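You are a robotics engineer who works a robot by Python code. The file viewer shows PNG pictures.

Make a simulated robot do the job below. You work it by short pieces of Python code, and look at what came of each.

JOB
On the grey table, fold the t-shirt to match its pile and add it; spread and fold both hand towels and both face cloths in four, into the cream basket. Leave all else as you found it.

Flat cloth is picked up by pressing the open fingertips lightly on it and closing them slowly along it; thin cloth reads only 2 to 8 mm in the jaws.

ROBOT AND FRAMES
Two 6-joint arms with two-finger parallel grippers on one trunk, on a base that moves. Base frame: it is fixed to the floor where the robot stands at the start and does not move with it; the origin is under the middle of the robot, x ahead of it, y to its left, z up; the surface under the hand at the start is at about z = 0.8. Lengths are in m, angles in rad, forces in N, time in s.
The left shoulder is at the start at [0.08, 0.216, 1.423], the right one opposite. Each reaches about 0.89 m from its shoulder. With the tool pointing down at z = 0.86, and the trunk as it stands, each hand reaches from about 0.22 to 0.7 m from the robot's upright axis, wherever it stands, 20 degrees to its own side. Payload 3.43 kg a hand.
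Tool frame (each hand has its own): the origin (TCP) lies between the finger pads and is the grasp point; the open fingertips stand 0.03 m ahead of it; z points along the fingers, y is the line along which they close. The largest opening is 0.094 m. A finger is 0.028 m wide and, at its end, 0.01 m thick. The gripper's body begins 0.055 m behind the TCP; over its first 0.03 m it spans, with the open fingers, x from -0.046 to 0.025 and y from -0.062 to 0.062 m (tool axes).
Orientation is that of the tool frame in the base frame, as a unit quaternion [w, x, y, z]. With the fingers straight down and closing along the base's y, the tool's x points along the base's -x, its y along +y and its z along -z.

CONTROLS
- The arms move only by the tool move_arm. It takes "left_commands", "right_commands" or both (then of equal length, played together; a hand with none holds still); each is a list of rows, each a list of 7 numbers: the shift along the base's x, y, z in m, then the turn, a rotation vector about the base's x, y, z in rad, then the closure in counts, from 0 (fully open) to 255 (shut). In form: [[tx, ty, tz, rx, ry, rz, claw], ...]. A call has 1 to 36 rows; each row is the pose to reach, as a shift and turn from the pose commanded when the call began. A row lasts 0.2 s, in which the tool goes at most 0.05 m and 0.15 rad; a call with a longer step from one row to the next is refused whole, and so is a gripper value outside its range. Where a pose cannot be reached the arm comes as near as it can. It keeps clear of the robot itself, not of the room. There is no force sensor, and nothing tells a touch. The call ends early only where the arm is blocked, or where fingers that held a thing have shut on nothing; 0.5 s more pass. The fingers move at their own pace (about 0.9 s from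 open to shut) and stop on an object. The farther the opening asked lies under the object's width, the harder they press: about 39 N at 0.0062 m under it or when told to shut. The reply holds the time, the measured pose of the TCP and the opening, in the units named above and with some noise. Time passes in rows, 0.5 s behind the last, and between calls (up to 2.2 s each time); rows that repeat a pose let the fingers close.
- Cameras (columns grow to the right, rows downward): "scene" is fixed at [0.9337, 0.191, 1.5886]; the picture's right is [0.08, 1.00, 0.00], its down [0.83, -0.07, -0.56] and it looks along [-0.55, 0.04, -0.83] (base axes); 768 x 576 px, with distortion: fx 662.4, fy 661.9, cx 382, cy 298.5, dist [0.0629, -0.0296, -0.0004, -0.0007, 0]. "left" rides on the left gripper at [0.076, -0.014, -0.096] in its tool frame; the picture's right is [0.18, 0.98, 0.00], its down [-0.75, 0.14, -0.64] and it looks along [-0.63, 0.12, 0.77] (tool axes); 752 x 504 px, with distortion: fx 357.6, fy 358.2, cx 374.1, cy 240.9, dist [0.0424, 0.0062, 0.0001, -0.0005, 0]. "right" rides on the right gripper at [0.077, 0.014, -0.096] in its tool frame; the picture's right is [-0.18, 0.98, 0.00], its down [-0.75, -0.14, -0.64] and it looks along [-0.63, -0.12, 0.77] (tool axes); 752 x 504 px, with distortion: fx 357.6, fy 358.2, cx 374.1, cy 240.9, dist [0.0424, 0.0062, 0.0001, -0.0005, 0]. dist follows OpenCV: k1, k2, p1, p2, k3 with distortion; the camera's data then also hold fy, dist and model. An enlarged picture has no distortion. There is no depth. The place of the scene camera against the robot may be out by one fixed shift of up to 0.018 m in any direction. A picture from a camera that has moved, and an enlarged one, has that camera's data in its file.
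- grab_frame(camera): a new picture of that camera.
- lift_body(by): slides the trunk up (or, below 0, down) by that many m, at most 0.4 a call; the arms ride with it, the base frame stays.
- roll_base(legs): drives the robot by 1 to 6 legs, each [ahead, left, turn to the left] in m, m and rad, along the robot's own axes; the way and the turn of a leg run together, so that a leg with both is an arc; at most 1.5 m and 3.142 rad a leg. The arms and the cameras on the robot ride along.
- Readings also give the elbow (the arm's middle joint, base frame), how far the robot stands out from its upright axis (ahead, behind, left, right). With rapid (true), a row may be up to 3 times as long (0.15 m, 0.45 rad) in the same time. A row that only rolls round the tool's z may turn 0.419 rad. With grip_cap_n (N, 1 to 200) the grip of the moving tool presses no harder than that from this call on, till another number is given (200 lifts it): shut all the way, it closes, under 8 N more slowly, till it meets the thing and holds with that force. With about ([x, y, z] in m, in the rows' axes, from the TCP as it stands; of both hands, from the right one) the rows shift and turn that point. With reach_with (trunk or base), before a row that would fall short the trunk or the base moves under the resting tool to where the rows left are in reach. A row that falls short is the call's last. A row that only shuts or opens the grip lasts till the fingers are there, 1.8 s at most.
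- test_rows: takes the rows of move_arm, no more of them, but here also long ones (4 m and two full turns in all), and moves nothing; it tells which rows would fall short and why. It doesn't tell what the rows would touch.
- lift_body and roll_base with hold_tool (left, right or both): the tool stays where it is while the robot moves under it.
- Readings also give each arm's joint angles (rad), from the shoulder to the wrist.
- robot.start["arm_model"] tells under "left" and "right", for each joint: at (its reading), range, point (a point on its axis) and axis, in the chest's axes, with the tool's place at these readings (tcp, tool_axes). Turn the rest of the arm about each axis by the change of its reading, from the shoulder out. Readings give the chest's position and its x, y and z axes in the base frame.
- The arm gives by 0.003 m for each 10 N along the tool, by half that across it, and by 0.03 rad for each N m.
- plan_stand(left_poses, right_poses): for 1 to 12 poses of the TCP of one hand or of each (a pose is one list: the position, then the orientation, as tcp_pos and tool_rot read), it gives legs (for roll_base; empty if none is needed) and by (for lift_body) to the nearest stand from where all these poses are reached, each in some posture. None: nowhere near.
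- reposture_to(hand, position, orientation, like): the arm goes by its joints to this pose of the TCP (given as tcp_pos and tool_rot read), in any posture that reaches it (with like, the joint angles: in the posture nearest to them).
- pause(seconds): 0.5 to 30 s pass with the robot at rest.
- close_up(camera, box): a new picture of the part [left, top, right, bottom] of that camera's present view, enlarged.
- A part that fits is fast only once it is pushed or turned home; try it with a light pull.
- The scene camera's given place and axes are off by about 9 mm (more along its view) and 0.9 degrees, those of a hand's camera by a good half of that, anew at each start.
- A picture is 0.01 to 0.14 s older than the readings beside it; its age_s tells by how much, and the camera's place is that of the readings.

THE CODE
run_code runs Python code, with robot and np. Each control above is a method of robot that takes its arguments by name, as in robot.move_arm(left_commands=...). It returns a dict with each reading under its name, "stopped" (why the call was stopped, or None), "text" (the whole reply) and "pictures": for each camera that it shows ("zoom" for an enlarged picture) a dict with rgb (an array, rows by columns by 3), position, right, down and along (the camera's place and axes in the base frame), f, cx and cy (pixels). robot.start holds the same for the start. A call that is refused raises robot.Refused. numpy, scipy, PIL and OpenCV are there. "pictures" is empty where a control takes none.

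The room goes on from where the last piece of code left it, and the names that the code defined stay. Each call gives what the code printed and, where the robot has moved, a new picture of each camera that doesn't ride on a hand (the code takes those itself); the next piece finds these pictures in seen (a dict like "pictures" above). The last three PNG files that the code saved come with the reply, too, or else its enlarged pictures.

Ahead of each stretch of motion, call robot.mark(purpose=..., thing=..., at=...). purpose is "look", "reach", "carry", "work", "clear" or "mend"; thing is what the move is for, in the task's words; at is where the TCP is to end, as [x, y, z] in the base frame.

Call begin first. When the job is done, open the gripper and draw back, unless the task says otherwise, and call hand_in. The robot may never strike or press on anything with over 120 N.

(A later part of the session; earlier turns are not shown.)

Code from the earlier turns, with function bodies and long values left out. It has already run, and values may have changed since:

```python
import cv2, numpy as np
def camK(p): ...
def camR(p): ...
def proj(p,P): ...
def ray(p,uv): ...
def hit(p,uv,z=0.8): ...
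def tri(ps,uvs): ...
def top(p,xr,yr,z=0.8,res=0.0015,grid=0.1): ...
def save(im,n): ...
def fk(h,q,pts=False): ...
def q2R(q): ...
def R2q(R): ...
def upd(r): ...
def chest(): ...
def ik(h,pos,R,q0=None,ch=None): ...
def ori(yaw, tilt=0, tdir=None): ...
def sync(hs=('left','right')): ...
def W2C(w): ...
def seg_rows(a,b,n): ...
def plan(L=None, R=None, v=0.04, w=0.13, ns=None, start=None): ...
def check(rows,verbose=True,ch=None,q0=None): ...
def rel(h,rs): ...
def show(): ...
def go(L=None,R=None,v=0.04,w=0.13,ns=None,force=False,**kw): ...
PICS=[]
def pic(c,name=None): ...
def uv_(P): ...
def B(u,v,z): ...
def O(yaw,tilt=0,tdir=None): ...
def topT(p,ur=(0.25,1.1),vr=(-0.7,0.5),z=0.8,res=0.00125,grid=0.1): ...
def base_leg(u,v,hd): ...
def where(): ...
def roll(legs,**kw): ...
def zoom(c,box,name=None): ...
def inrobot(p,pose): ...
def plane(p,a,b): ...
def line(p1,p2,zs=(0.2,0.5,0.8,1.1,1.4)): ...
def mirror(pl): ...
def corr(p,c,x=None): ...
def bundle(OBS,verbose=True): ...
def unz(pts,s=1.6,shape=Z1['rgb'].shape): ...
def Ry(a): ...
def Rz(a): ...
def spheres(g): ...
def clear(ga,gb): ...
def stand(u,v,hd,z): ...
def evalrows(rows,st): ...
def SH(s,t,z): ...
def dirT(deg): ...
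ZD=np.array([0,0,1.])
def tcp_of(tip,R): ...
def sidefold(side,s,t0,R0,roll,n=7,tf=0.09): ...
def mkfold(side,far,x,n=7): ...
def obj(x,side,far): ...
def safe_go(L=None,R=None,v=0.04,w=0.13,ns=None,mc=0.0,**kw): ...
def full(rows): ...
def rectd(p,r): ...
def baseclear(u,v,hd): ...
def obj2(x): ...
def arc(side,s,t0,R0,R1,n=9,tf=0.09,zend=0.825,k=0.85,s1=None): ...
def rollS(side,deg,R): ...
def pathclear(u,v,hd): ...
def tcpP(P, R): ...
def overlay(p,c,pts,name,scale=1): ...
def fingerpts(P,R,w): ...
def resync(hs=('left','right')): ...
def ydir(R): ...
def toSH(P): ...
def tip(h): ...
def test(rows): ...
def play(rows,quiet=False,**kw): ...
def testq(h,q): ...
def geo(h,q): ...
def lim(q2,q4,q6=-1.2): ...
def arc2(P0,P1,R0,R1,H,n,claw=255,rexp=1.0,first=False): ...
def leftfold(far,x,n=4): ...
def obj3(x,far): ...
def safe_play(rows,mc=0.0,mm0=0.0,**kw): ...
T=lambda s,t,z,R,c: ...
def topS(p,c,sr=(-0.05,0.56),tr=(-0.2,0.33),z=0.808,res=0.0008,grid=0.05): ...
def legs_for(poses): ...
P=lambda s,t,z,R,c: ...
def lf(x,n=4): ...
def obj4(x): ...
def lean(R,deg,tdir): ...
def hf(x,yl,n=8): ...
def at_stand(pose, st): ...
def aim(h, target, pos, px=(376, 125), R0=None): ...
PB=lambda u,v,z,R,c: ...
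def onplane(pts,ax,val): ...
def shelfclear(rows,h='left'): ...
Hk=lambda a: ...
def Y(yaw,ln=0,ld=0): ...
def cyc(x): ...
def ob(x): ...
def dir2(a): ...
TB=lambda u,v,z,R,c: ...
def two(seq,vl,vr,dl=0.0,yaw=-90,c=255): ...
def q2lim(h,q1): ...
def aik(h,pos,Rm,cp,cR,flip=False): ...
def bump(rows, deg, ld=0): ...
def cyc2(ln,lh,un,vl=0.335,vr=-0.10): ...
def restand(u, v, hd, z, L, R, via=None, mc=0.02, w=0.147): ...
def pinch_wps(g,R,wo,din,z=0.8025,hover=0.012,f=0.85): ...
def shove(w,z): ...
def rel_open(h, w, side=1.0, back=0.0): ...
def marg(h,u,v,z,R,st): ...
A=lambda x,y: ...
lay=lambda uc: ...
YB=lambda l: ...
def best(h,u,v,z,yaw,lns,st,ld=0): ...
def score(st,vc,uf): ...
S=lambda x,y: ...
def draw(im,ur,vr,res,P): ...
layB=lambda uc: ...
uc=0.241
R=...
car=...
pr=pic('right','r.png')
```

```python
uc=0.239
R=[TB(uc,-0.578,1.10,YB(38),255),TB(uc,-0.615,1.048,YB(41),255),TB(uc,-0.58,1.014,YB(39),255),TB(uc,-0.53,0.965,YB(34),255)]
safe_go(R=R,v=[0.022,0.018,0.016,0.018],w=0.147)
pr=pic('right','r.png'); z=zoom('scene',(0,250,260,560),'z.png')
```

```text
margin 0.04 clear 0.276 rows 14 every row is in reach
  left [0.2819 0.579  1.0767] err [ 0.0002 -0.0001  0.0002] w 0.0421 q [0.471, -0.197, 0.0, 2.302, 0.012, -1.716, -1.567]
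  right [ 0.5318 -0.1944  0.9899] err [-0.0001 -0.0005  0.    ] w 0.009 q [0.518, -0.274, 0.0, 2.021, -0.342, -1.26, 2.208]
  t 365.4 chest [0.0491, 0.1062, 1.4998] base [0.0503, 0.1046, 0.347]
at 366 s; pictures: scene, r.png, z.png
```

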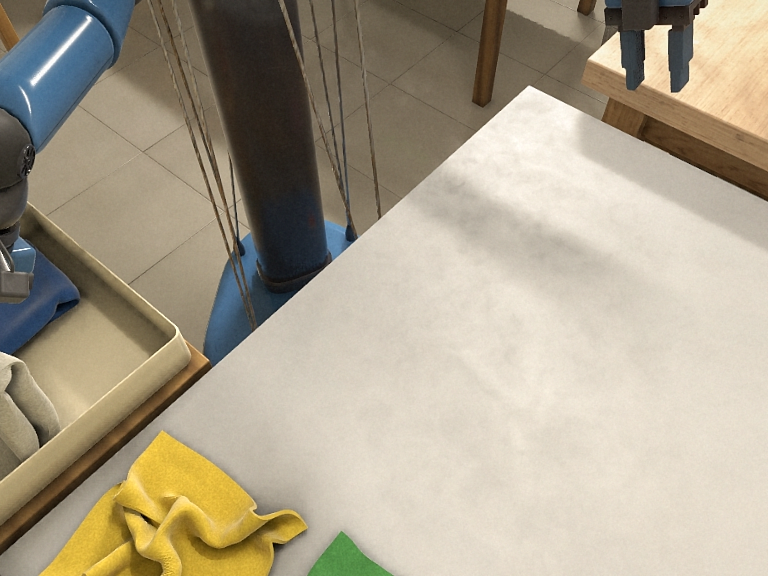

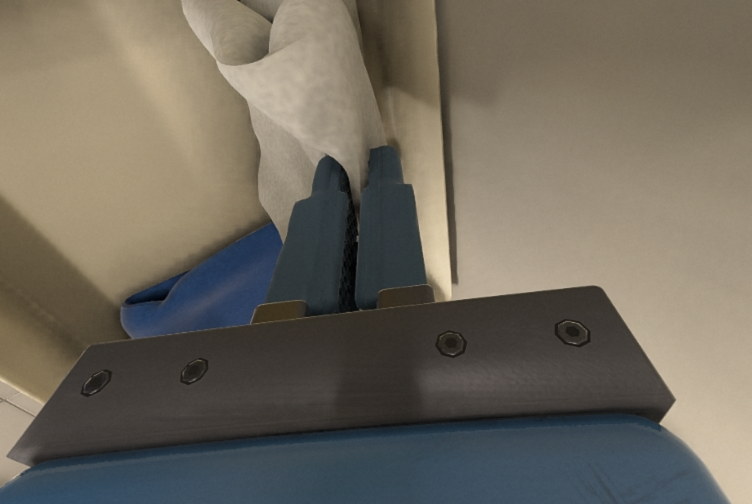

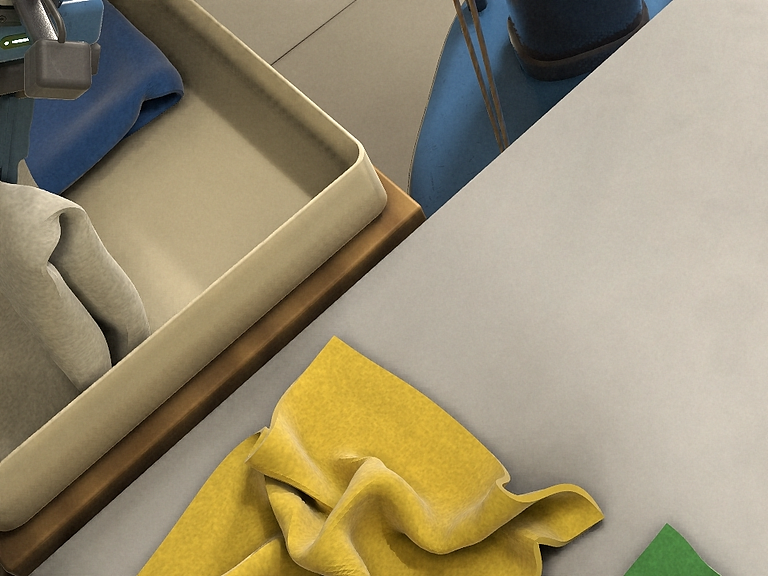

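```python
R=[TB(uc,-0.46,0.897,YB(28),255),TB(uc,-0.422,0.858,YB(26),255),TB(uc,-0.405,0.836,YB(25),255)]
safe_go(R=R,v=[0.02,0.018,0.012],w=0.147)
pr=pic('right','r.png'); z=zoom('scene',(0,250,260,560),'z.png')
```

```text
margin 0.04 clear 0.272 rows 11 every row is in reach
  left [0.2817 0.579  1.0768] err [ 0.     -0.0001  0.0003] w 0.0421 q [0.471, -0.197, 0.0, 2.302, 0.012, -1.716, -1.567]
  right [ 0.4461 -0.1093  0.8636] err [-0.0003 -0.0009  0.0004] w 0.0086 q [0.23, -0.417, 0.0, 1.773, -0.382, -1.103, 2.601]
  t 368.2 chest [0.0488, 0.1062, 1.4998] base [0.0503, 0.1046, 0.347]
at 368 s; pictures: scene, r.png, z.png
```

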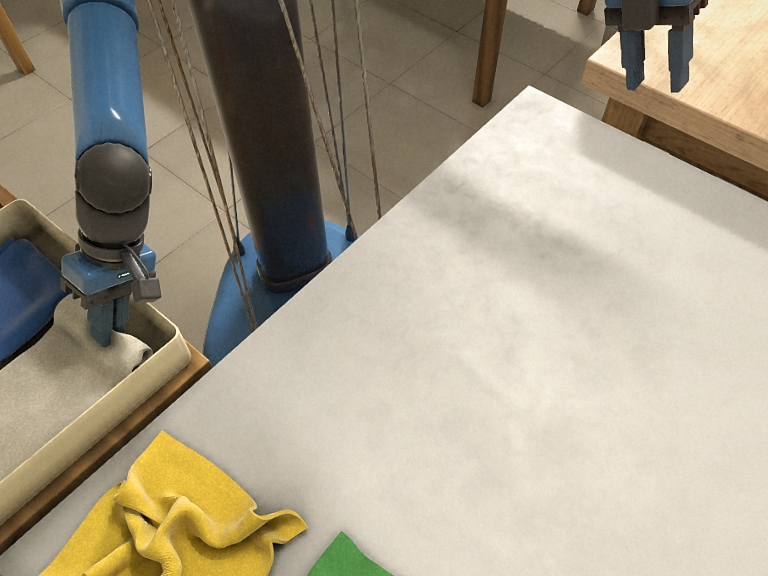

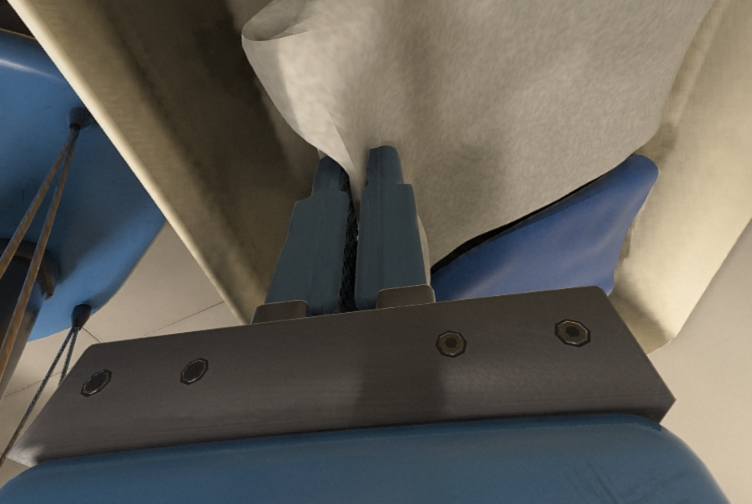

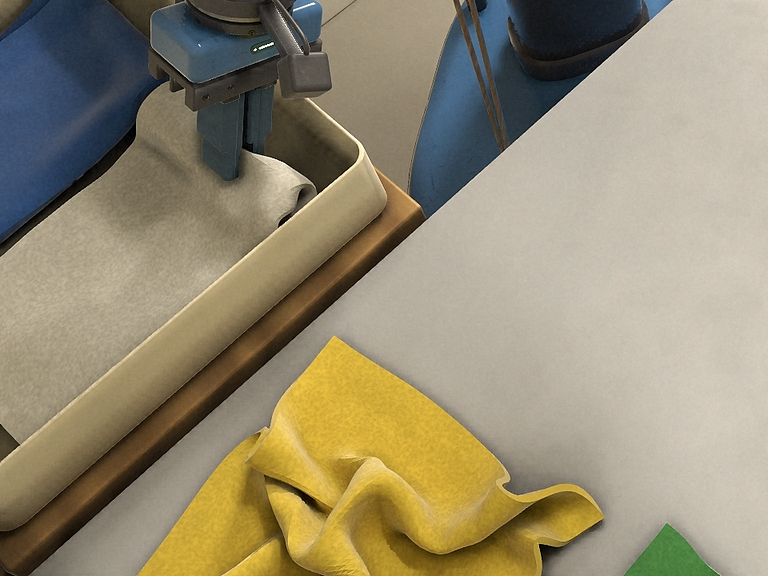

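```python
robot.mark(purpose='clear',thing='cream hand towel',at=tcp_of(B(0.30,-0.47,0.99),Y(-170,14,-80)).tolist())
po=rel_open('right',0.034,side=0.5)
R=[po,(po[0]+ZD*0.035,None,None),TB(0.25,-0.43,0.92,YB(20),W2C(0.04)),TB(0.30,-0.47,0.99,Y(-170,14,-75),W2C(0.045))]
safe_go(R=R,v=[0.01,0.018,0.03,0.04],ns=[4,0,0,0])
pr=pic('right','r.png'); z=zoom('scene',(0,250,260,560),'z.png')
save(topT(corr(pr,'right'),(0.0,0.4),(-0.72,-0.28),0.825,res=0.0007,grid=0.05),'t.png')
```

```text
margin 0.14 clear 0.278 rows 11 every row is in reach
  left [0.2818 0.579  1.0768] err [ 0.0001 -0.0001  0.0003] w 0.0421 q [0.471, -0.197, 0.0, 2.302, 0.012, -1.716, -1.567]
  right [ 0.5381 -0.1167  1.02  ] err [-0.0001 -0.0001  0.0009] w 0.0452 q [0.421, -0.129, 0.0, 2.079, -0.108, -1.73, 2.082]
  t 371.0 chest [0.0489, 0.1062, 1.4998] base [0.0503, 0.1046, 0.347]
at 371 s; pictures: scene, r.png, z.png, t.png
```

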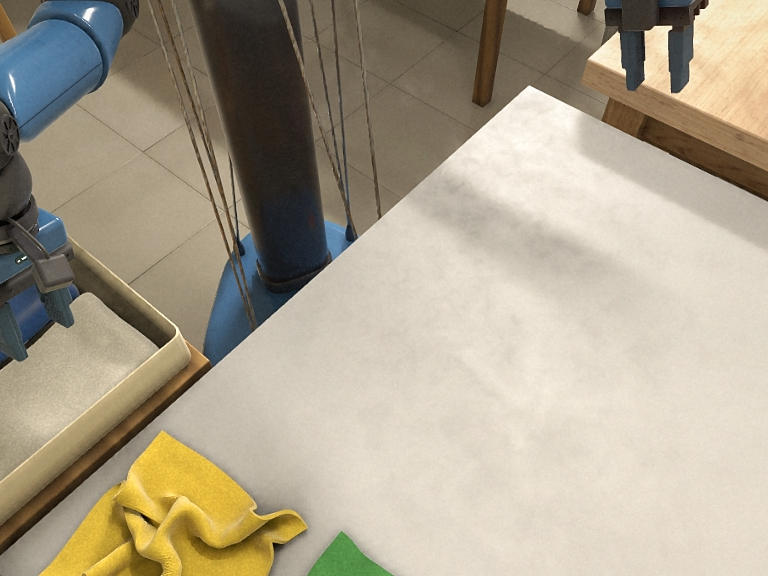

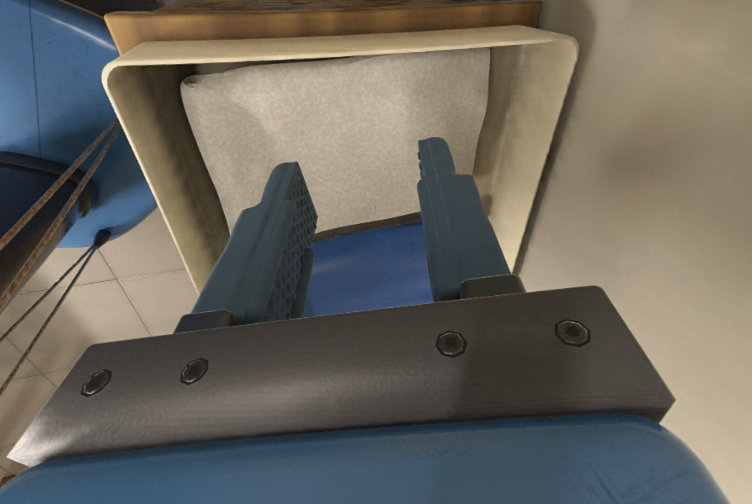

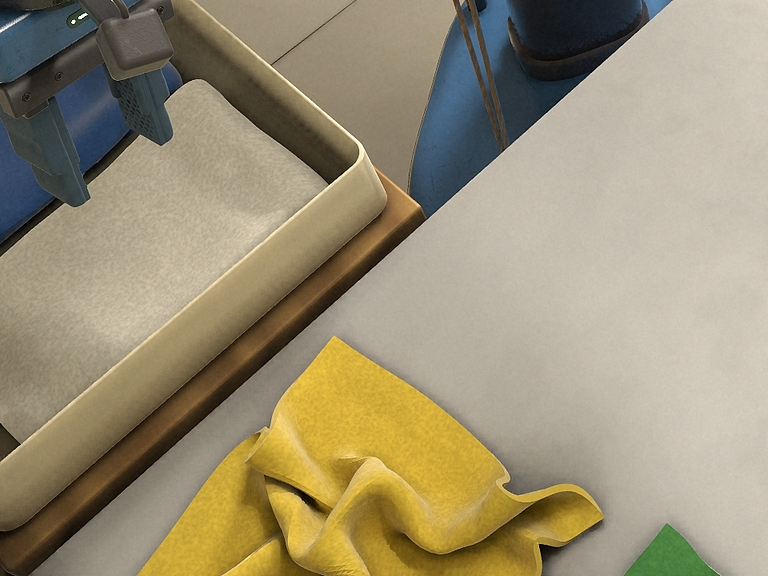

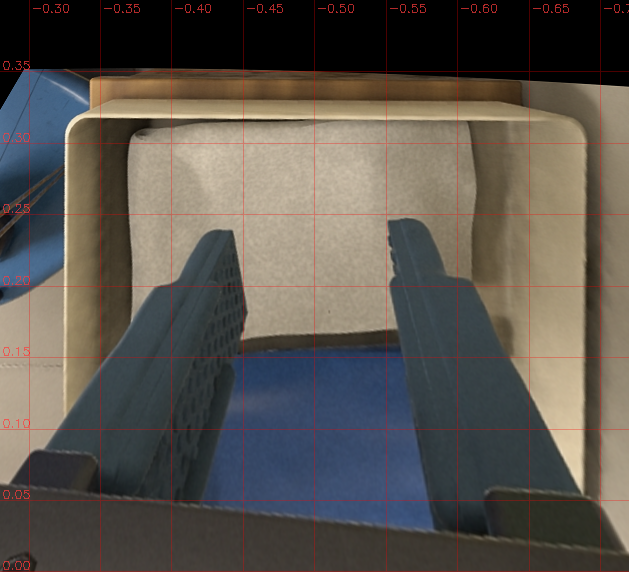

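```python
def scoreF(st,C,th):
    d=dir2(th); n=dir2(th+90); C=np.array(C); s=[]
    for h,sg in(('left',1),('right',-1)):
        P=lambda a:C+a*d+sg*0.124*n
        s.append(min(best(h,*P(0.14),1.07,th-90,[25,40],st,th),best(h,*P(-0.095),0.814,th-90,[0],st,th),best(h,*P(-0.08),0.87,th-90,[5],st,th),best(h,*P(0),0.80,th-90,[0],st,th),best(h,*P(0.06),0.96,th-90,[15,28],st,th),best(h,*P(-0.08),0.82,th-90,[22,32],st,th)))
    s.append(min(best('right',*(C-0.02*d),0.80,th,[0],st),best('right',*(C-0.02*d),0.95,th,[0,8],st,th)))
    return s
def scoreS(st):
    return [best('left',0.59,-0.415,0.81,-180,[0,12],st,-65),best('right',0.39,-0.465,0.80,-180,[0],st),best('left',0.645,-0.41,0.80,-90,[0],st),
            min(best('right',0.075,-0.57,1.0,-180,[25,35],st,-90),best('right',0.075,-0.45,0.85,-180,[20,30],st,-90))]
out=[]
for u,v,hd in[(0.12,0.04,-45),(0.12,0.03,-50),(0.12,0.02,-55),(0.14,0.03,-55),(0.10,0.02,-52),(0.12,0.01,-60),(0.14,0.02,-60)]:
    for zt in(1.33,1.37,1.41):
        st=stand(u,v,hd,zt); s0=scoreS(st); bb=None
        for C in[(0.55,-0.22),(0.58,-0.2),(0.55,-0.17),(0.58,-0.15),(0.62,-0.18)]:
            for th in(-15,-30,-45):
                s=scoreF(st,C,th)
                if bb is None or min(s)>min(bb[2]): bb=(C,th,s)
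        print((u,v,hd,zt),round(baseclear(u,v,hd),3),np.round(s0,2),bb[0],bb[1],np.round(bb[2],2))
```

```text
(0.12, 0.04, -45, 1.33) 0.028 [ 0.46  0.21 -0.31 -0.07] (0.62, -0.18) -45 [-0.03  0.03  0.01]
(0.12, 0.04, -45, 1.37) 0.028 [ 0.44  0.33 -0.49 -0.1 ] (0.58, -0.2) -15 [0.09 0.18 0.05]
(0.12, 0.04, -45, 1.41) 0.028 [ 0.19  0.46 -0.68 -0.11] (0.55, -0.22) -15 [0.22 0.27 0.1 ]
(0.12, 0.03, -50, 1.33) 0.024 [0.51 0.23 0.21 0.11] (0.55, -0.22) -30 [-0.04  0.02 -0.03]
(0.12, 0.03, -50, 1.37) 0.024 [ 0.56  0.35 -0.24  0.09] (0.55, -0.22) -15 [0.1  0.17 0.01]
(0.12, 0.03, -50, 1.41) 0.024 [ 0.47  0.49 -0.44  0.08] (0.55, -0.22) -15 [0.24 0.25 0.01]
(0.12, 0.02, -55, 1.33) 0.021 [0.45 0.25 0.44 0.14] (0.55, -0.22) -15 [-0.02  0.07 -0.08]
(0.12, 0.02, -55, 1.37) 0.021 [0.58 0.38 0.29 0.21] (0.55, -0.22) -15 [ 0.13  0.15 -0.08]
(0.12, 0.02, -55, 1.41) 0.021 [ 0.66  0.48 -0.2   0.29] (0.55, -0.22) -15 [ 0.21  0.15 -0.08]
(0.14, 0.03, -55, 1.33) 0.031 [0.46 0.24 0.43 0.15] (0.55, -0.22) -15 [-0.02  0.05 -0.06]
(0.14, 0.03, -55, 1.37) 0.031 [0.58 0.36 0.31 0.18] (0.55, -0.22) -15 [ 0.12  0.17 -0.05]
(0.14, 0.03, -55, 1.41) 0.031 [ 0.62  0.49 -0.19  0.17] (0.55, -0.22) -15 [ 0.18  0.18 -0.05]
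(0.1, 0.02, -52, 1.33) 0.016 [0.49 0.26 0.28 0.13] (0.55, -0.22) -30 [-0.04  0.04 -0.05]
(0.1, 0.02, -52, 1.37) 0.016 [ 0.62  0.38 -0.19  0.2 ] (0.55, -0.22) -15 [ 0.11  0.19 -0.04]
(0.1, 0.02, -52, 1.41) 0.016 [ 0.52  0.47 -0.39  0.28] (0.55, -0.22) -15 [ 0.24  0.11 -0.04]
(0.12, 0.01, -60, 1.33) 0.02 [0.41 0.28 0.35 0.14] (0.55, -0.22) -15 [-0.01  0.06 -0.16]
(0.12, 0.01, -60, 1.37) 0.02 [0.53 0.38 0.49 0.23] (0.55, -0.22) -15 [ 0.05  0.06 -0.16]
(0.12, 0.01, -60, 1.41) 0.02 [0.66 0.38 0.31 0.31] (0.55, -0.22) -15 [ 0.05 -0.12 -0.16]
(0.14, 0.02, -60, 1.33) 0.026 [0.41 0.26 0.35 0.15] (0.55, -0.22) -15 [-0.03  0.07 -0.14]
(0.14, 0.02, -60, 1.37) 0.026 [0.53 0.38 0.49 0.24] (0.55, -0.22) -15 [ 0.05  0.09 -0.14]
(0.14, 0.02, -60, 1.41) 0.026 [0.66 0.42 0.33 0.32] (0.55, -0.22) -15 [ 0.12  0.09 -0.14]
at 371 s; pictures: none, as the robot has not moved
```

```python
zy=zoom('scene',(100,410,330,576),'z.png'); zy2=zoom('scene',(230,480,330,560),'z2.png')
cy=corr(zy,'scene'); save(topT(cy,(0.33,0.65),(-0.68,-0.36),0.806,res=0.0005,grid=0.05),'t.png')
for poses in([(0.13,0.025,-54)],[(0.13,0.03,-54)],[(0.125,0.035,-54)]):
    legs,m=legs_for(poses); st=stand(*poses[0],1.38); print(poses,np.round(legs,3),round(m,3),np.round(scoreS(st),2),np.round(scoreF(st,(0.55,-0.205),-10),2),best('right',0.52,-0.26,0.8,-10,[0],st))
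```

```text
[(0.13, 0.025, -54)] [[ 0.026  0.001 -0.503]] 0.017 [0.62 0.39 0.18 0.19] [ 0.1   0.15 -0.07] 0.03930748547532126
[(0.13, 0.03, -54)] [[ 0.023  0.005 -0.503]] 0.019 [0.62 0.4  0.11 0.2 ] [ 0.11  0.16 -0.07] 0.04854624407389907
[(0.125, 0.035, -54)] [[ 0.015  0.006 -0.503]] 0.021 [ 0.62  0.41 -0.05  0.23] [ 0.13  0.17 -0.06] 0.05536150133453199
at 371 s; pictures: z.png, z2.png, t.png
```

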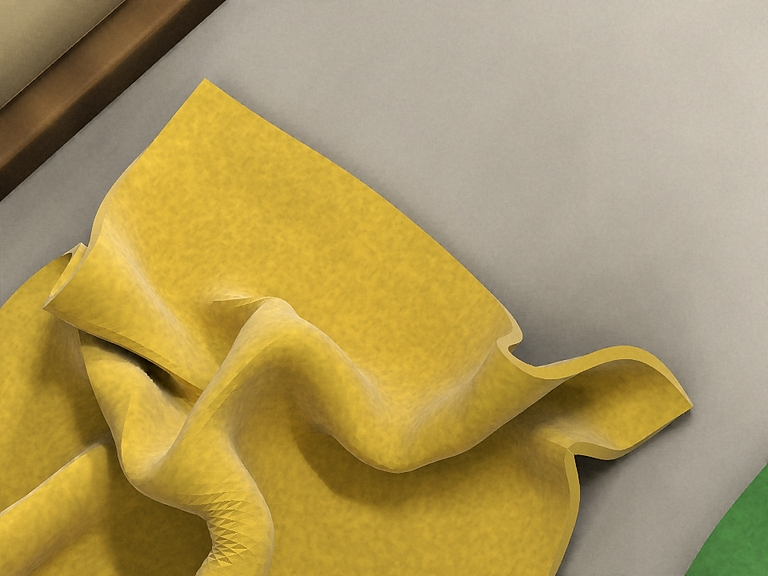

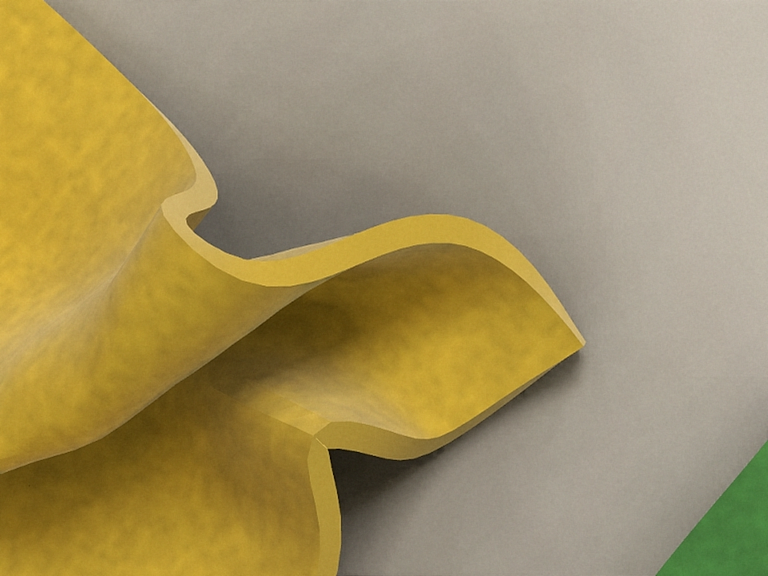

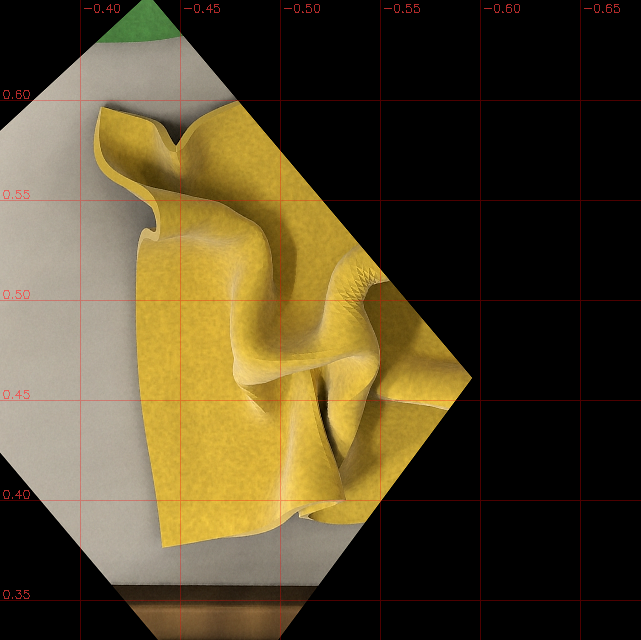

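```python
robot.mark(purpose='reach',thing='yellow face cloth',at=tcp_of(B(0.395,-0.4645,0.90),Y(-172)).tolist())
legs,m=legs_for([(0.13,0.027,-54)]); print(m); assert m>0.008
roll(legs,hold_tool='right')
print(uv_(tip('left')),uv_(tip('right')))
L=[TB(0.64,-0.24,1.04,Y(-145,16,-45),W2C(0.042)),TB(0.59,-0.415,1.02,Y(-178,4,-65),W2C(0.04))]
R=[TB(0.35,-0.467,1.01,Y(-171,7,-70),W2C(0.042)),TB(0.39,-0.4645,1.02,Y(-172,4,-50),W2C(0.04))]
rows=plan(L,R,v=0.045,w=0.147); print(evalrows(rows,chest()),test(rows))
```

```text
0.01828164750761635
stopped None
base uv [0.1286 0.0277 1.4998] hd -54.0327955908839 out [0.54, 0.39, 0.44, 0.36] L [ 0.6475 -0.0647  1.0768] R [ 0.2963 -0.4624  1.0196]
[[ 0.6574 -0.0702  1.049 ]] [[ 0.298  -0.4694  0.9905]]
(np.float64(0.13989905927917), np.float64(0.05943875128573667)) every row is in reach
at 376 s; pictures: scene
```

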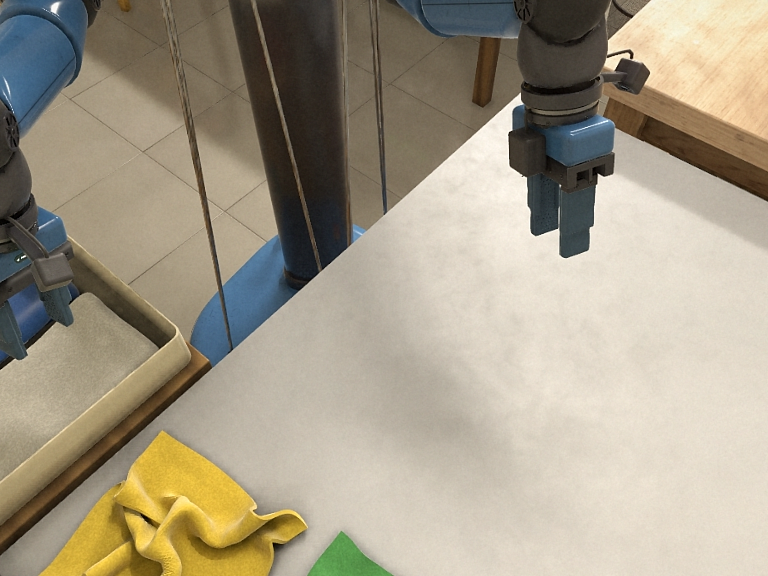

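```python
safe_play(rows,quiet=True); r=robot.lift_body(by=-0.12); upd(r); sync(); show()
pl=pic('left','l.png'); pr=pic('right','r.png')
q=proj(corr(pl,'left'),B(0.575,-0.43,0.81))[0]; print(q)
zl=zoom('left',(q[0]-100,max(0,q[1]-67),q[0]+100,max(0,q[1]-67)+134),'z.png')
```

```text
margin 0.14 clear 0.059 rows 9 every row is in reach
  left [0.7092 0.1246 0.9306] err [0. 0. 0.] w 0.0421 q [-0.182, 0.564, 0.0, 1.253, 0.003, -1.745, -1.979]
  right [ 0.603  -0.0528  0.9302] err [0. 0. 0.] w 0.0394 q [-0.29, 0.37, 0.0, 1.567, -0.012, -1.866, 2.346]
  t 380.8 chest [0.0716, 0.1104, 1.3799] base [0.0729, 0.1098, -0.161]
[394.7128 142.6802]
at 381 s; pictures: scene, l.png, r.png, z.png
```

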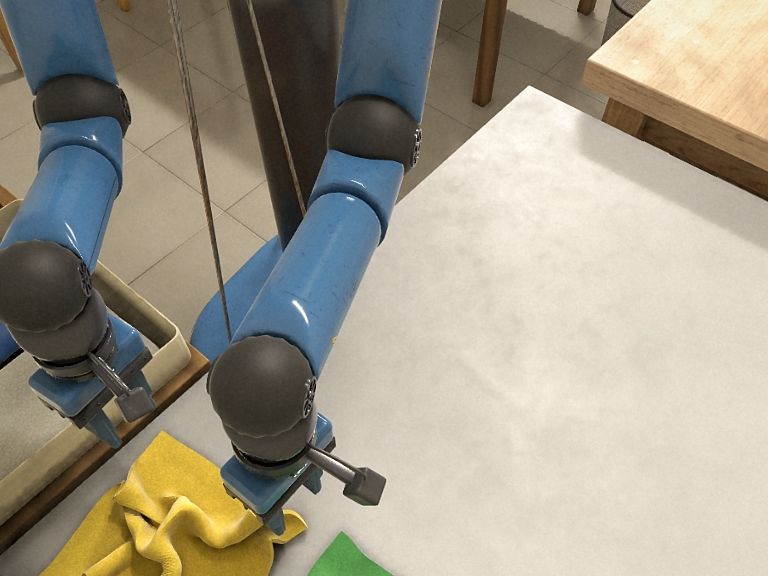

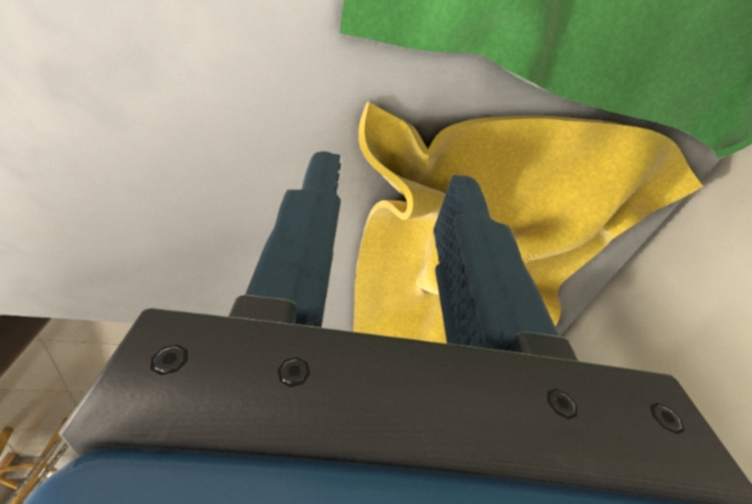

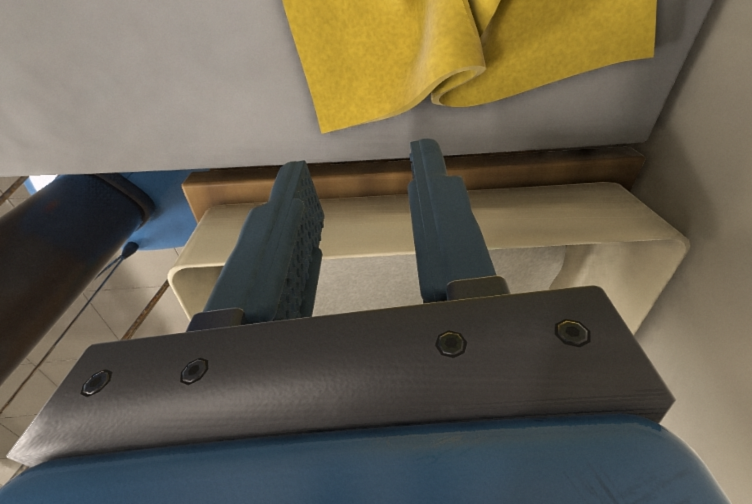

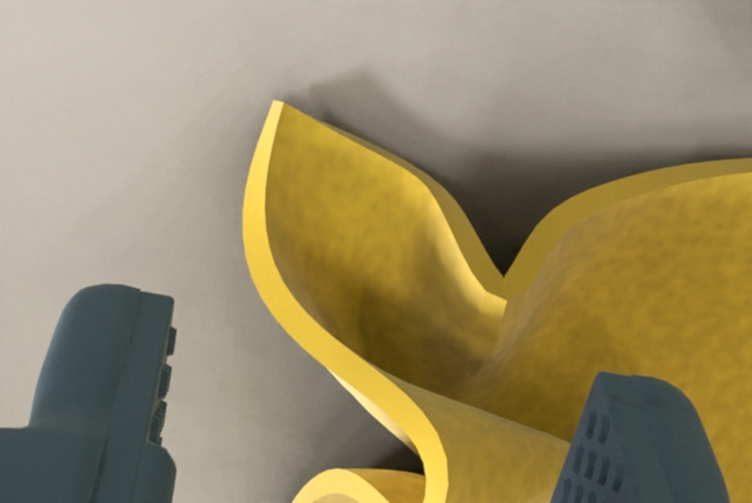

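```python
c1=corr(zl,'left'); c2=corr(zy2,'scene')
for nm,a,b in[('tip',(279,101),(584,344)),('left-edge bulge',(255,245),(445,228)),('left-edge mid',(400,395),(280,272)),('far-edge low',(430,180),(420,447)),('far-edge notch',(504,285),(322,437))]:
    X,e=tri([c1,c2],[[a],[b]]); print(nm,uv_(X).round(4),np.round(e,4))
# left edge curve: match along epipolar lines
ea=np.array([(279,101),(262,150),(254,210),(262,265),(290,315),(335,355),(385,390),(420,425)],float)
eb=np.array([(584,344),(555,300),(520,258),(480,233),(440,228),(400,236),(350,254),(300,271),(255,271),(210,252),(175,215)],float)
ebi=np.vstack([np.linspace(eb[i],eb[i+1],15) for i in range(len(eb)-1)])
for a in ea:
    rs=[tri([c1,c2],[[a],[b]]) for b in ebi]; k=int(np.argmin([sum(r_[1]) for r_ in rs])); print(a,uv_(rs[k][0]).round(4),ebi[k].round(),np.round(rs[k][1],4))
rc=corr(pr,'right'); print(uv_(hit(rc,[(322,133),(284,0),(410,108),(440,85)],0.805)).round(4))
X,e=tri([rc,cy],[[(322,133)],[(205,79)]]); print(uv_(X).round(4),e)
```

```text
tip [[ 0.5944 -0.4094  0.8004]] [0.001 0.001]
left-edge bulge [[ 0.5646 -0.4105  0.7939]] [0.001 0.001]
left-edge mid [[ 0.5593 -0.4358  0.8291]] [0.0001 0.0001]
far-edge low [[ 0.5859 -0.4376  0.7998]] [0.0006 0.0006]
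far-edge notch [[ 0.5801 -0.4485  0.8245]] [0.0007 0.0007]
[279. 101.] [[ 0.5933 -0.4092  0.8009]] [576. 331.] [0.0001 0.0001]
[262. 150.] [[ 0.586  -0.4078  0.8035]] [548. 291.] [0.0001 0.0001]
[254. 210.] [[ 0.5776 -0.408   0.8083]] [506. 249.] [0.0001 0.0001]
[262. 265.] [[ 0.5666 -0.4117  0.8043]] [443. 228.] [0. 0.]
[290. 315.] [[ 0.525  -0.429   0.7331]] [252. 270.] [0.0001 0.0001]
[335. 355.] [[ 0.5384 -0.4335  0.7768]] [249. 268.] [0.0001 0.0001]
[385. 390.] [[ 0.5521 -0.4365  0.8147]] [258. 271.] [0. 0.]
[420. 425.] [[ 0.557  -0.4391  0.8342]] [249. 268.] [0. 0.]
[[ 0.3762 -0.4376  0.805 ]
 [ 0.446  -0.4279  0.805 ]
 [ 0.3883 -0.4941  0.805 ]
 [ 0.4006 -0.512   0.805 ]]
[[ 0.3776 -0.4396  0.8079]] [0.0017399239866511995, 0.001739923986651083]
at 381 s; pictures: none, as the robot has not moved
```

```python
cand=[(i,t) for i,(c,t,p) in enumerate(PICS) if c=='right' and 295<t<340]; print(cand)
pa=PICS[cand[0][0]][2]; pb=PICS[cand[-1][0]][2]; pd_=PICS[cand[3][0]][2]
def crop(p,c,P,r=60,s=6):
    q=proj(corr(p,c),P)[0]; x0,y0=int(max(0,q[0]-r)),int(max(0,q[1]-r)); im=np.zeros((2*r,2*r,3),np.uint8); a=p['rgb'][y0:y0+2*r,x0:x0+2*r]; im[:a.shape[0],:a.shape[1]]=a
    return cv2.resize(im,None,fx=s,fy=s,interpolation=cv2.INTER_CUBIC),(lambda x,y:((x+.5)/s-.5+x0,(y+.5)/s-.5+y0))
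P=B(0.57,-0.43,0.815); ia,fa=crop(pa,'right',P); ib,fb=crop(pb,'right',P)
save(np.hstack([ia,ib]),'a.png'); print(uv_(pa['position']),uv_(pb['position']))
```

```text
[(194, 299.3), (201, 305.8), (203, 309.6), (205, 314.5), (208, 319.3), (211, 328.5), (213, 331.5), (216, 336.3), (221, 339.8)]
[[ 0.656  -0.3235  1.0574]] [[ 0.5131 -0.1034  1.0159]]
at 381 s; pictures: a.png
```

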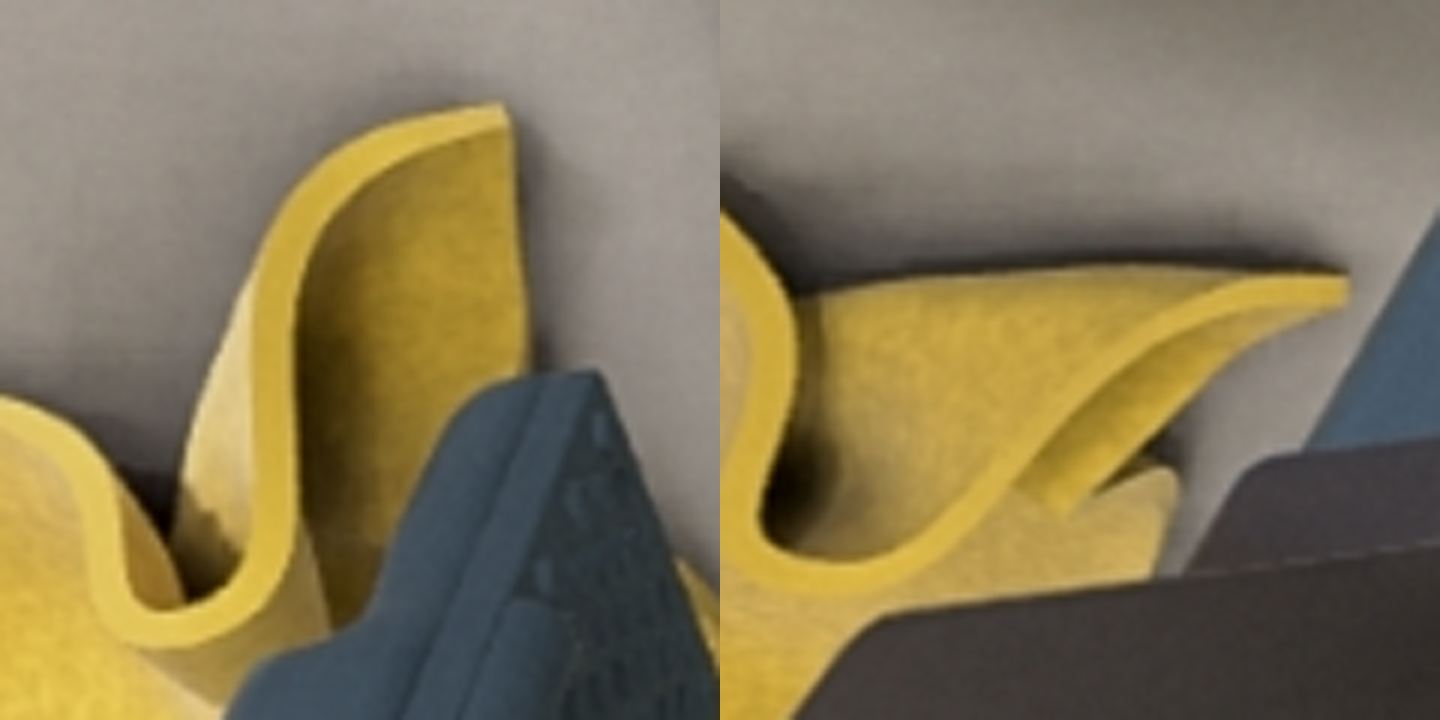

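```python
cb=corr(pb,'right'); ca=corr(pa,'right')
X,e=tri([c1,c2,cb,ca],[[(279,101)],[(584,344)],[fb(1346-720,288)],[fa(503,112)]]); print('tip',uv_(X).round(4),np.round(e,4))
es=np.array([(1346,288),(1280,289),(1220,300),(1160,333),(1100,380),(1040,438),(980,505),(930,555),(870,579),(810,580),(760,555)],float)-[720,0]
esi=np.vstack([np.linspace(es[i],es[i+1],15) for i in range(len(es)-1)])
for a in np.vstack([ea,[(437,480)]]):
    rs=[tri([c1,cb],[[a],[fb(*b)]]) for b in esi]; k=int(np.argmin([sum(r_[1]) for r_ in rs])); print(a,uv_(rs[k][0]).round(4),np.round(rs[k][1],4))
X,e=tri([c1,cb],[[(504,290)],[fb(1062-720,510)]]); print('notch',uv_(X).round(4),np.round(e,4))
X,e=tri([c1,cb],[[(430,180)],[fb(1235-720,355)]]); print('low',uv_(X).round(4),np.round(e,4))
```

```text
tip [[ 0.5944 -0.4093  0.8034]] [0.0004 0.0019 0.0008 0.0013]
[279. 101.] [[ 0.5941 -0.4091  0.8042]] [0.0004 0.0004]
[262. 150.] [[ 0.5875 -0.4074  0.8081]] [0. 0.]
[254. 210.] [[ 0.5793 -0.4075  0.8129]] [0. 0.]
[262. 265.] [[ 0.5733 -0.4098  0.8198]] [0.0001 0.0001]
[290. 315.] [[ 0.5692 -0.415   0.8275]] [0.0001 0.0001]
[335. 355.] [[ 0.5667 -0.4225  0.8337]] [0.0001 0.0001]
[385. 390.] [[ 0.565  -0.4306  0.8394]] [0. 0.]
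[420. 425.] [[ 0.5627 -0.4362  0.8445]] [0.0001 0.0001]
[437. 480.] [[ 0.5551 -0.4408  0.8476]] [0.0001 0.0001]
notch [[ 0.5783 -0.4485  0.8264]] [0.001 0.001]
low [[ 0.5877 -0.436   0.8039]] [0.0012 0.0012]
at 381 s; pictures: none, as the robot has not moved
```

```python
RL=Y(-135); gl=np.array([0.5715,-0.4155]); cl0=W2C(0.036)
RR=Y(-172); gr=np.array([0.396,-0.4622])
robot.mark(purpose='reach',thing='yellow face cloth',at=PB(*gr,0.8025,RR,255)[0].tolist())
pw=pinch_wps(gr,RR,0.040,-82,hover=0.01)
R=[PB(*gr,0.86,RR,W2C(0.04))]+pw
L=[PB(gl[0],gl[1],0.86,RL,cl0),PB(*gl,0.815,RL,cl0),PB(*gl,0.8045,RL,cl0),(None,None,cl0+(255-cl0)/7),PB(gl[0]+0.002,gl[1]-0.002,0.8045,RL,255),(None,None,255)]
safe_go(L=L,R=R,v=[0.03,0.018,0.005,1,1,1],w=0.147,ns=[0,0,0,1,6,2])
zr2=zoom('right',(230,40,490,214),'z.png'); zl2=zoom('left',(260,40,520,214),'zl.png')
```

```text
margin 0.15 clear 0.034 rows 21 every row is in reach
  left [0.7001 0.1097 0.8342] err [-0.0006 -0.0006 -0.0003] w 0.0066 q [-0.215, 0.632, 0.0, 0.834, 0.0, -1.473, -1.204]
  right [ 0.619  -0.0551  0.8341] err [0.0003 0.0007 0.0016] w 0.0062 q [-0.278, 0.442, 0.0, 1.154, -0.003, -1.597, 2.335]
  t 386.8 chest [0.0708, 0.1107, 1.3799] base [0.0729, 0.1098, -0.161]
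at 387 s; pictures: scene, z.png, zl.png
```

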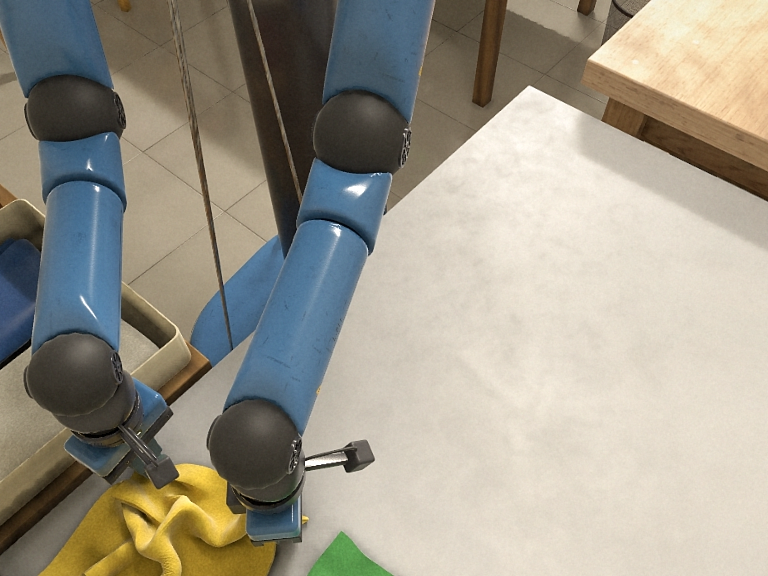

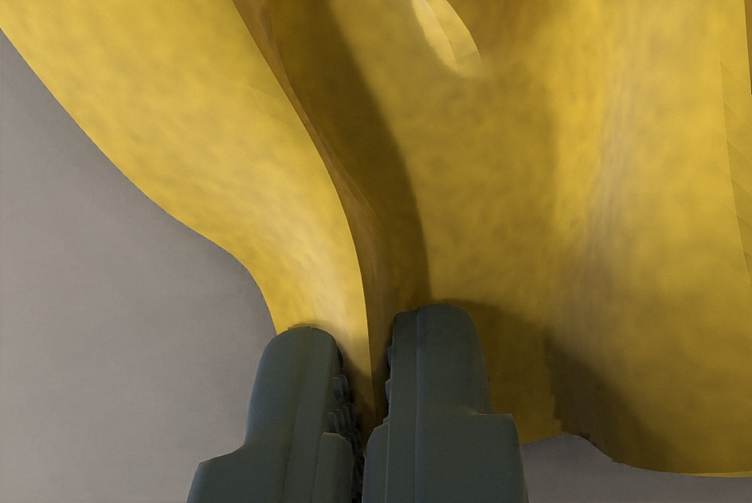

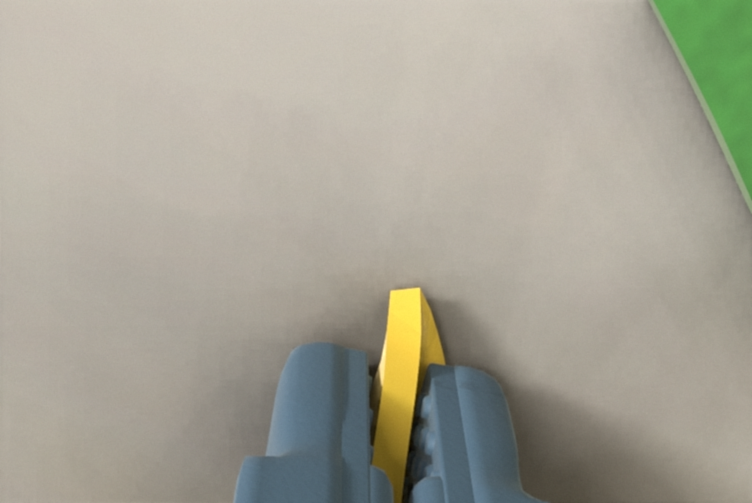

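```python
def pair(C,th,sp,z,ln,dz=0.0,yl=0.0,c=255,ld=None):
    n=dir2(th+90); C=np.array(C,float); ld=th if ld is None else ld
    return TB(*(C+n*sp/2),z,Y(th-90+yl,ln,ld),c),TB(*(C-n*sp/2),z+dz,Y(th-90,ln,ld),c)
def pairs(seq):
    P=[pair(*s) for s in seq]; return [p[0] for p in P],[p[1] for p in P]
th=-10; CF=np.array([0.55,-0.205]); dF=dir2(th); Hh=CF+0.14*dF
robot.mark(purpose='work',thing='yellow face cloth',at=pair(Hh,th,0.22,1.09,28)[1][0].tolist())
L,R=pairs([((0.487,-0.445),-71,0.187,0.86,2,0,24),((0.51,-0.41),-60,0.20,0.99,14,0,15),((0.60,-0.32),-35,0.215,1.085,26,0,5),(Hh,th,0.22,1.09,28)])
R[0]=TB(0.399,-0.476,0.86,Y(-169,2,-71),255)
safe_go(L=L,R=R,v=[0.018,0.028,0.03,0.03],w=0.147)
pr=pic('right'); pl=pic('left'); save(np.vstack([pl['rgb'],pr['rgb']]),'l.png'); z=zoom('scene',(380,250,700,576),'z.png')
```

```text
margin -0.17 clear 0.038 rows 21 left hand would fall short: row 13, 14, 15, 16, 17, 18, 19, 20, 21 (row 13: joint 5 at its end (1 is at the shoulder); short by 0.03 m and 0.052 rad; the last pose is in reach with the trunk moved by 0.05 m; with reach_with the robot looks for a place from which the rows are in reach)
right hand wou
11 [-0.07  0.36  0.    1.97 -0.05 -2.02 -1.29] -0.01 [-0.45  0.48  0.    1.77 -0.12 -1.95  1.92] 0.06 0.05
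12 [-0.03  0.34  0.    2.05 -0.07 -2.05 -1.3 ] -0.05 [-0.48  0.51  0.    1.76 -0.12 -1.94  1.87] 0.07 0.052
13 [ 0.    0.33  0.    2.13 -0.09 -2.08 -1.3 ] -0.07 [-0.5   0.54  0.    1.76 -0.11 -1.93  1.83] 0.08 0.054
14 [ 0.04  0.32  0.    2.2  -0.11 -2.11 -1.32] -0.1 [-0.53  0.57  0.    1.75 -0.11 -1.91  1.78] 0.1 0.058
15 [ 0.09  0.32  0.    2.26 -0.13 -2.14 -1.33] -0.13 [-0.55  0.6   0.    1.74 -0.1  -1.89  1.74] 0.11 0.063
16 [ 0.12  0.3   0.    2.29 -0.16 -2.15 -1.32] -0.14 [-0.58  0.64  0.    1.67 -0.07 -1.85  1.7 ] 0.16 0.061
17 [ 0.16  0.28  0.    2.32 -0.19 -2.16 -1.31] -0.15 [-0.61  0.68  0.    1.59 -0.04 -1.8   1.65] 0.19 0.06
18 [ 0.2   0.27  0.    2.34 -0.22 -2.17 -1.3 ] -0.16 [-0.63  0.72  0.    1.51 -0.01 -1.75  1.6 ] 0.17 0.061
19 [ 0.24  0.26  0.    2.36 -0.24 -2.17 -1.3 ] -0.16 [-0.65  0.77  0.    1.41  0.02 -1.7   1.55] 0.15 0.064
20 [ 0.29  0.25  0.    2.38 -0.27 -2.17 -1.29] -0.17 [-0.67  0.83  0.    1.3   0.05 -1.64  1.49] 0.13 0.068
Traceback (most recent call last):
  File "code171", line 10, in <module>
    safe_go(L=L,R=R,v=[0.018,0.028,0.03,0.03],w=0.147)
    ~~~~~~~^^^^^^^^^^^^^^^^^^^^^^^^^^^^^^^^^^^^^^^^^^^
  File "code22", line 3, in safe_go
    rows=plan(L,R,v,w,ns); return safe_play(rows,mc=mc,**kw)
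                                  ~~~~~~~~~^^^^^^^^^^^^^^^^^
  File "code35", line 10, in safe_play
    raise RuntimeError('bad plan')
RuntimeError: bad plan
at 387 s; pictures: scene
```

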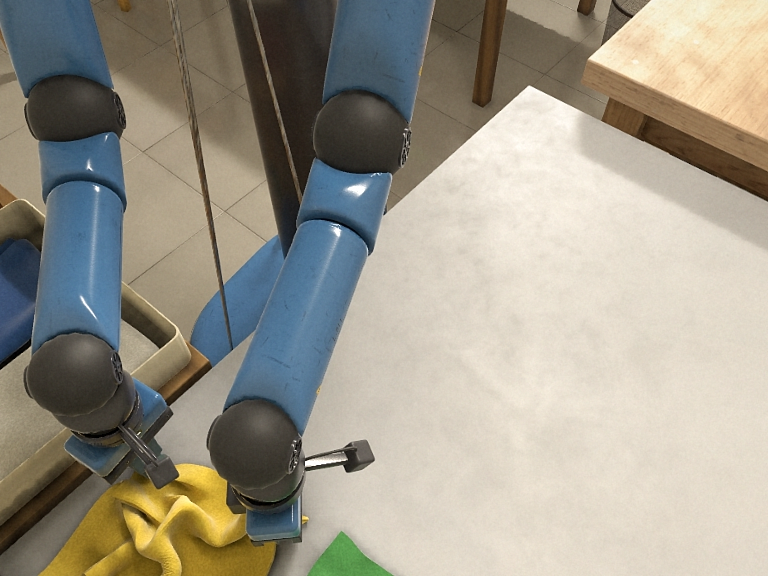

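```python
def AL(h,u,v,z,yaw,ld,lmin=0,c=255,m0=0.08,lmax=65):
    bl,bm=None,-9
    for l in np.arange(lmin,lmax+1,2):
        m=marg(h,u,v,z,Y(yaw,l,ld),chest())
        if m>=m0: bl=l;break
        if m>bm: bl,bm=l,m
    AL.log.append((h[0],int(bl)))
    return TB(u,v,z,Y(yaw,bl,ld),c)
AL.log=[]
def pair(C,th,sp,z,ln,dz=0.0,yl=0.0,c=255,ld=None):
    n=dir2(th+90); C=np.array(C,float); ld=th if ld is None else ld
    return AL('left',*(C+n*sp/2),z,th-90+yl,ld,ln,c),AL('right',*(C-n*sp/2),z+dz,th-90,ld,ln,c)
L,R=pairs([((0.487,-0.445),-71,0.187,0.86,2,0,24),((0.52,-0.42),-60,0.20,0.99,14,0,15),((0.62,-0.33),-35,0.215,1.08,26,0,5),(Hh,th,0.22,1.085,28)])
R[0]=TB(0.399,-0.476,0.86,Y(-169,2,-71),255); print(AL.log)
safe_go(L=L,R=R,v=[0.018,0.028,0.03,0.03],w=0.147)
pr=pic('right'); pl=pic('left'); save(np.vstack([pl['rgb'],pr['rgb']]),'l.png'); z=zoom('scene',(380,250,700,576),'z.png')
```

```text
[('l', 2), ('r', 2), ('l', 16), ('r', 16), ('l', 36), ('r', 26), ('l', 40), ('r', 28)]
margin 0.09 clear 0.038 rows 21 every row is in reach
  left [0.5698 0.4027 1.107 ] err [ 0.0001 -0.0006 -0.001 ] w 0.0066 q [0.215, 0.091, 0.0, 2.456, -0.368, -1.908, -1.257]
  right [0.7003 0.2263 1.1114] err [ 0.0002  0.0002 -0.0001] w 0.0039 q [-0.674, 0.815, 0.0, 1.304, 0.045, -1.628, 1.491]
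  t 391.5 chest [0.0719, 0.11, 1.3799] base [0.0729, 0.1098, -0.161]
at 392 s; pictures: scene, l.png, z.png
```

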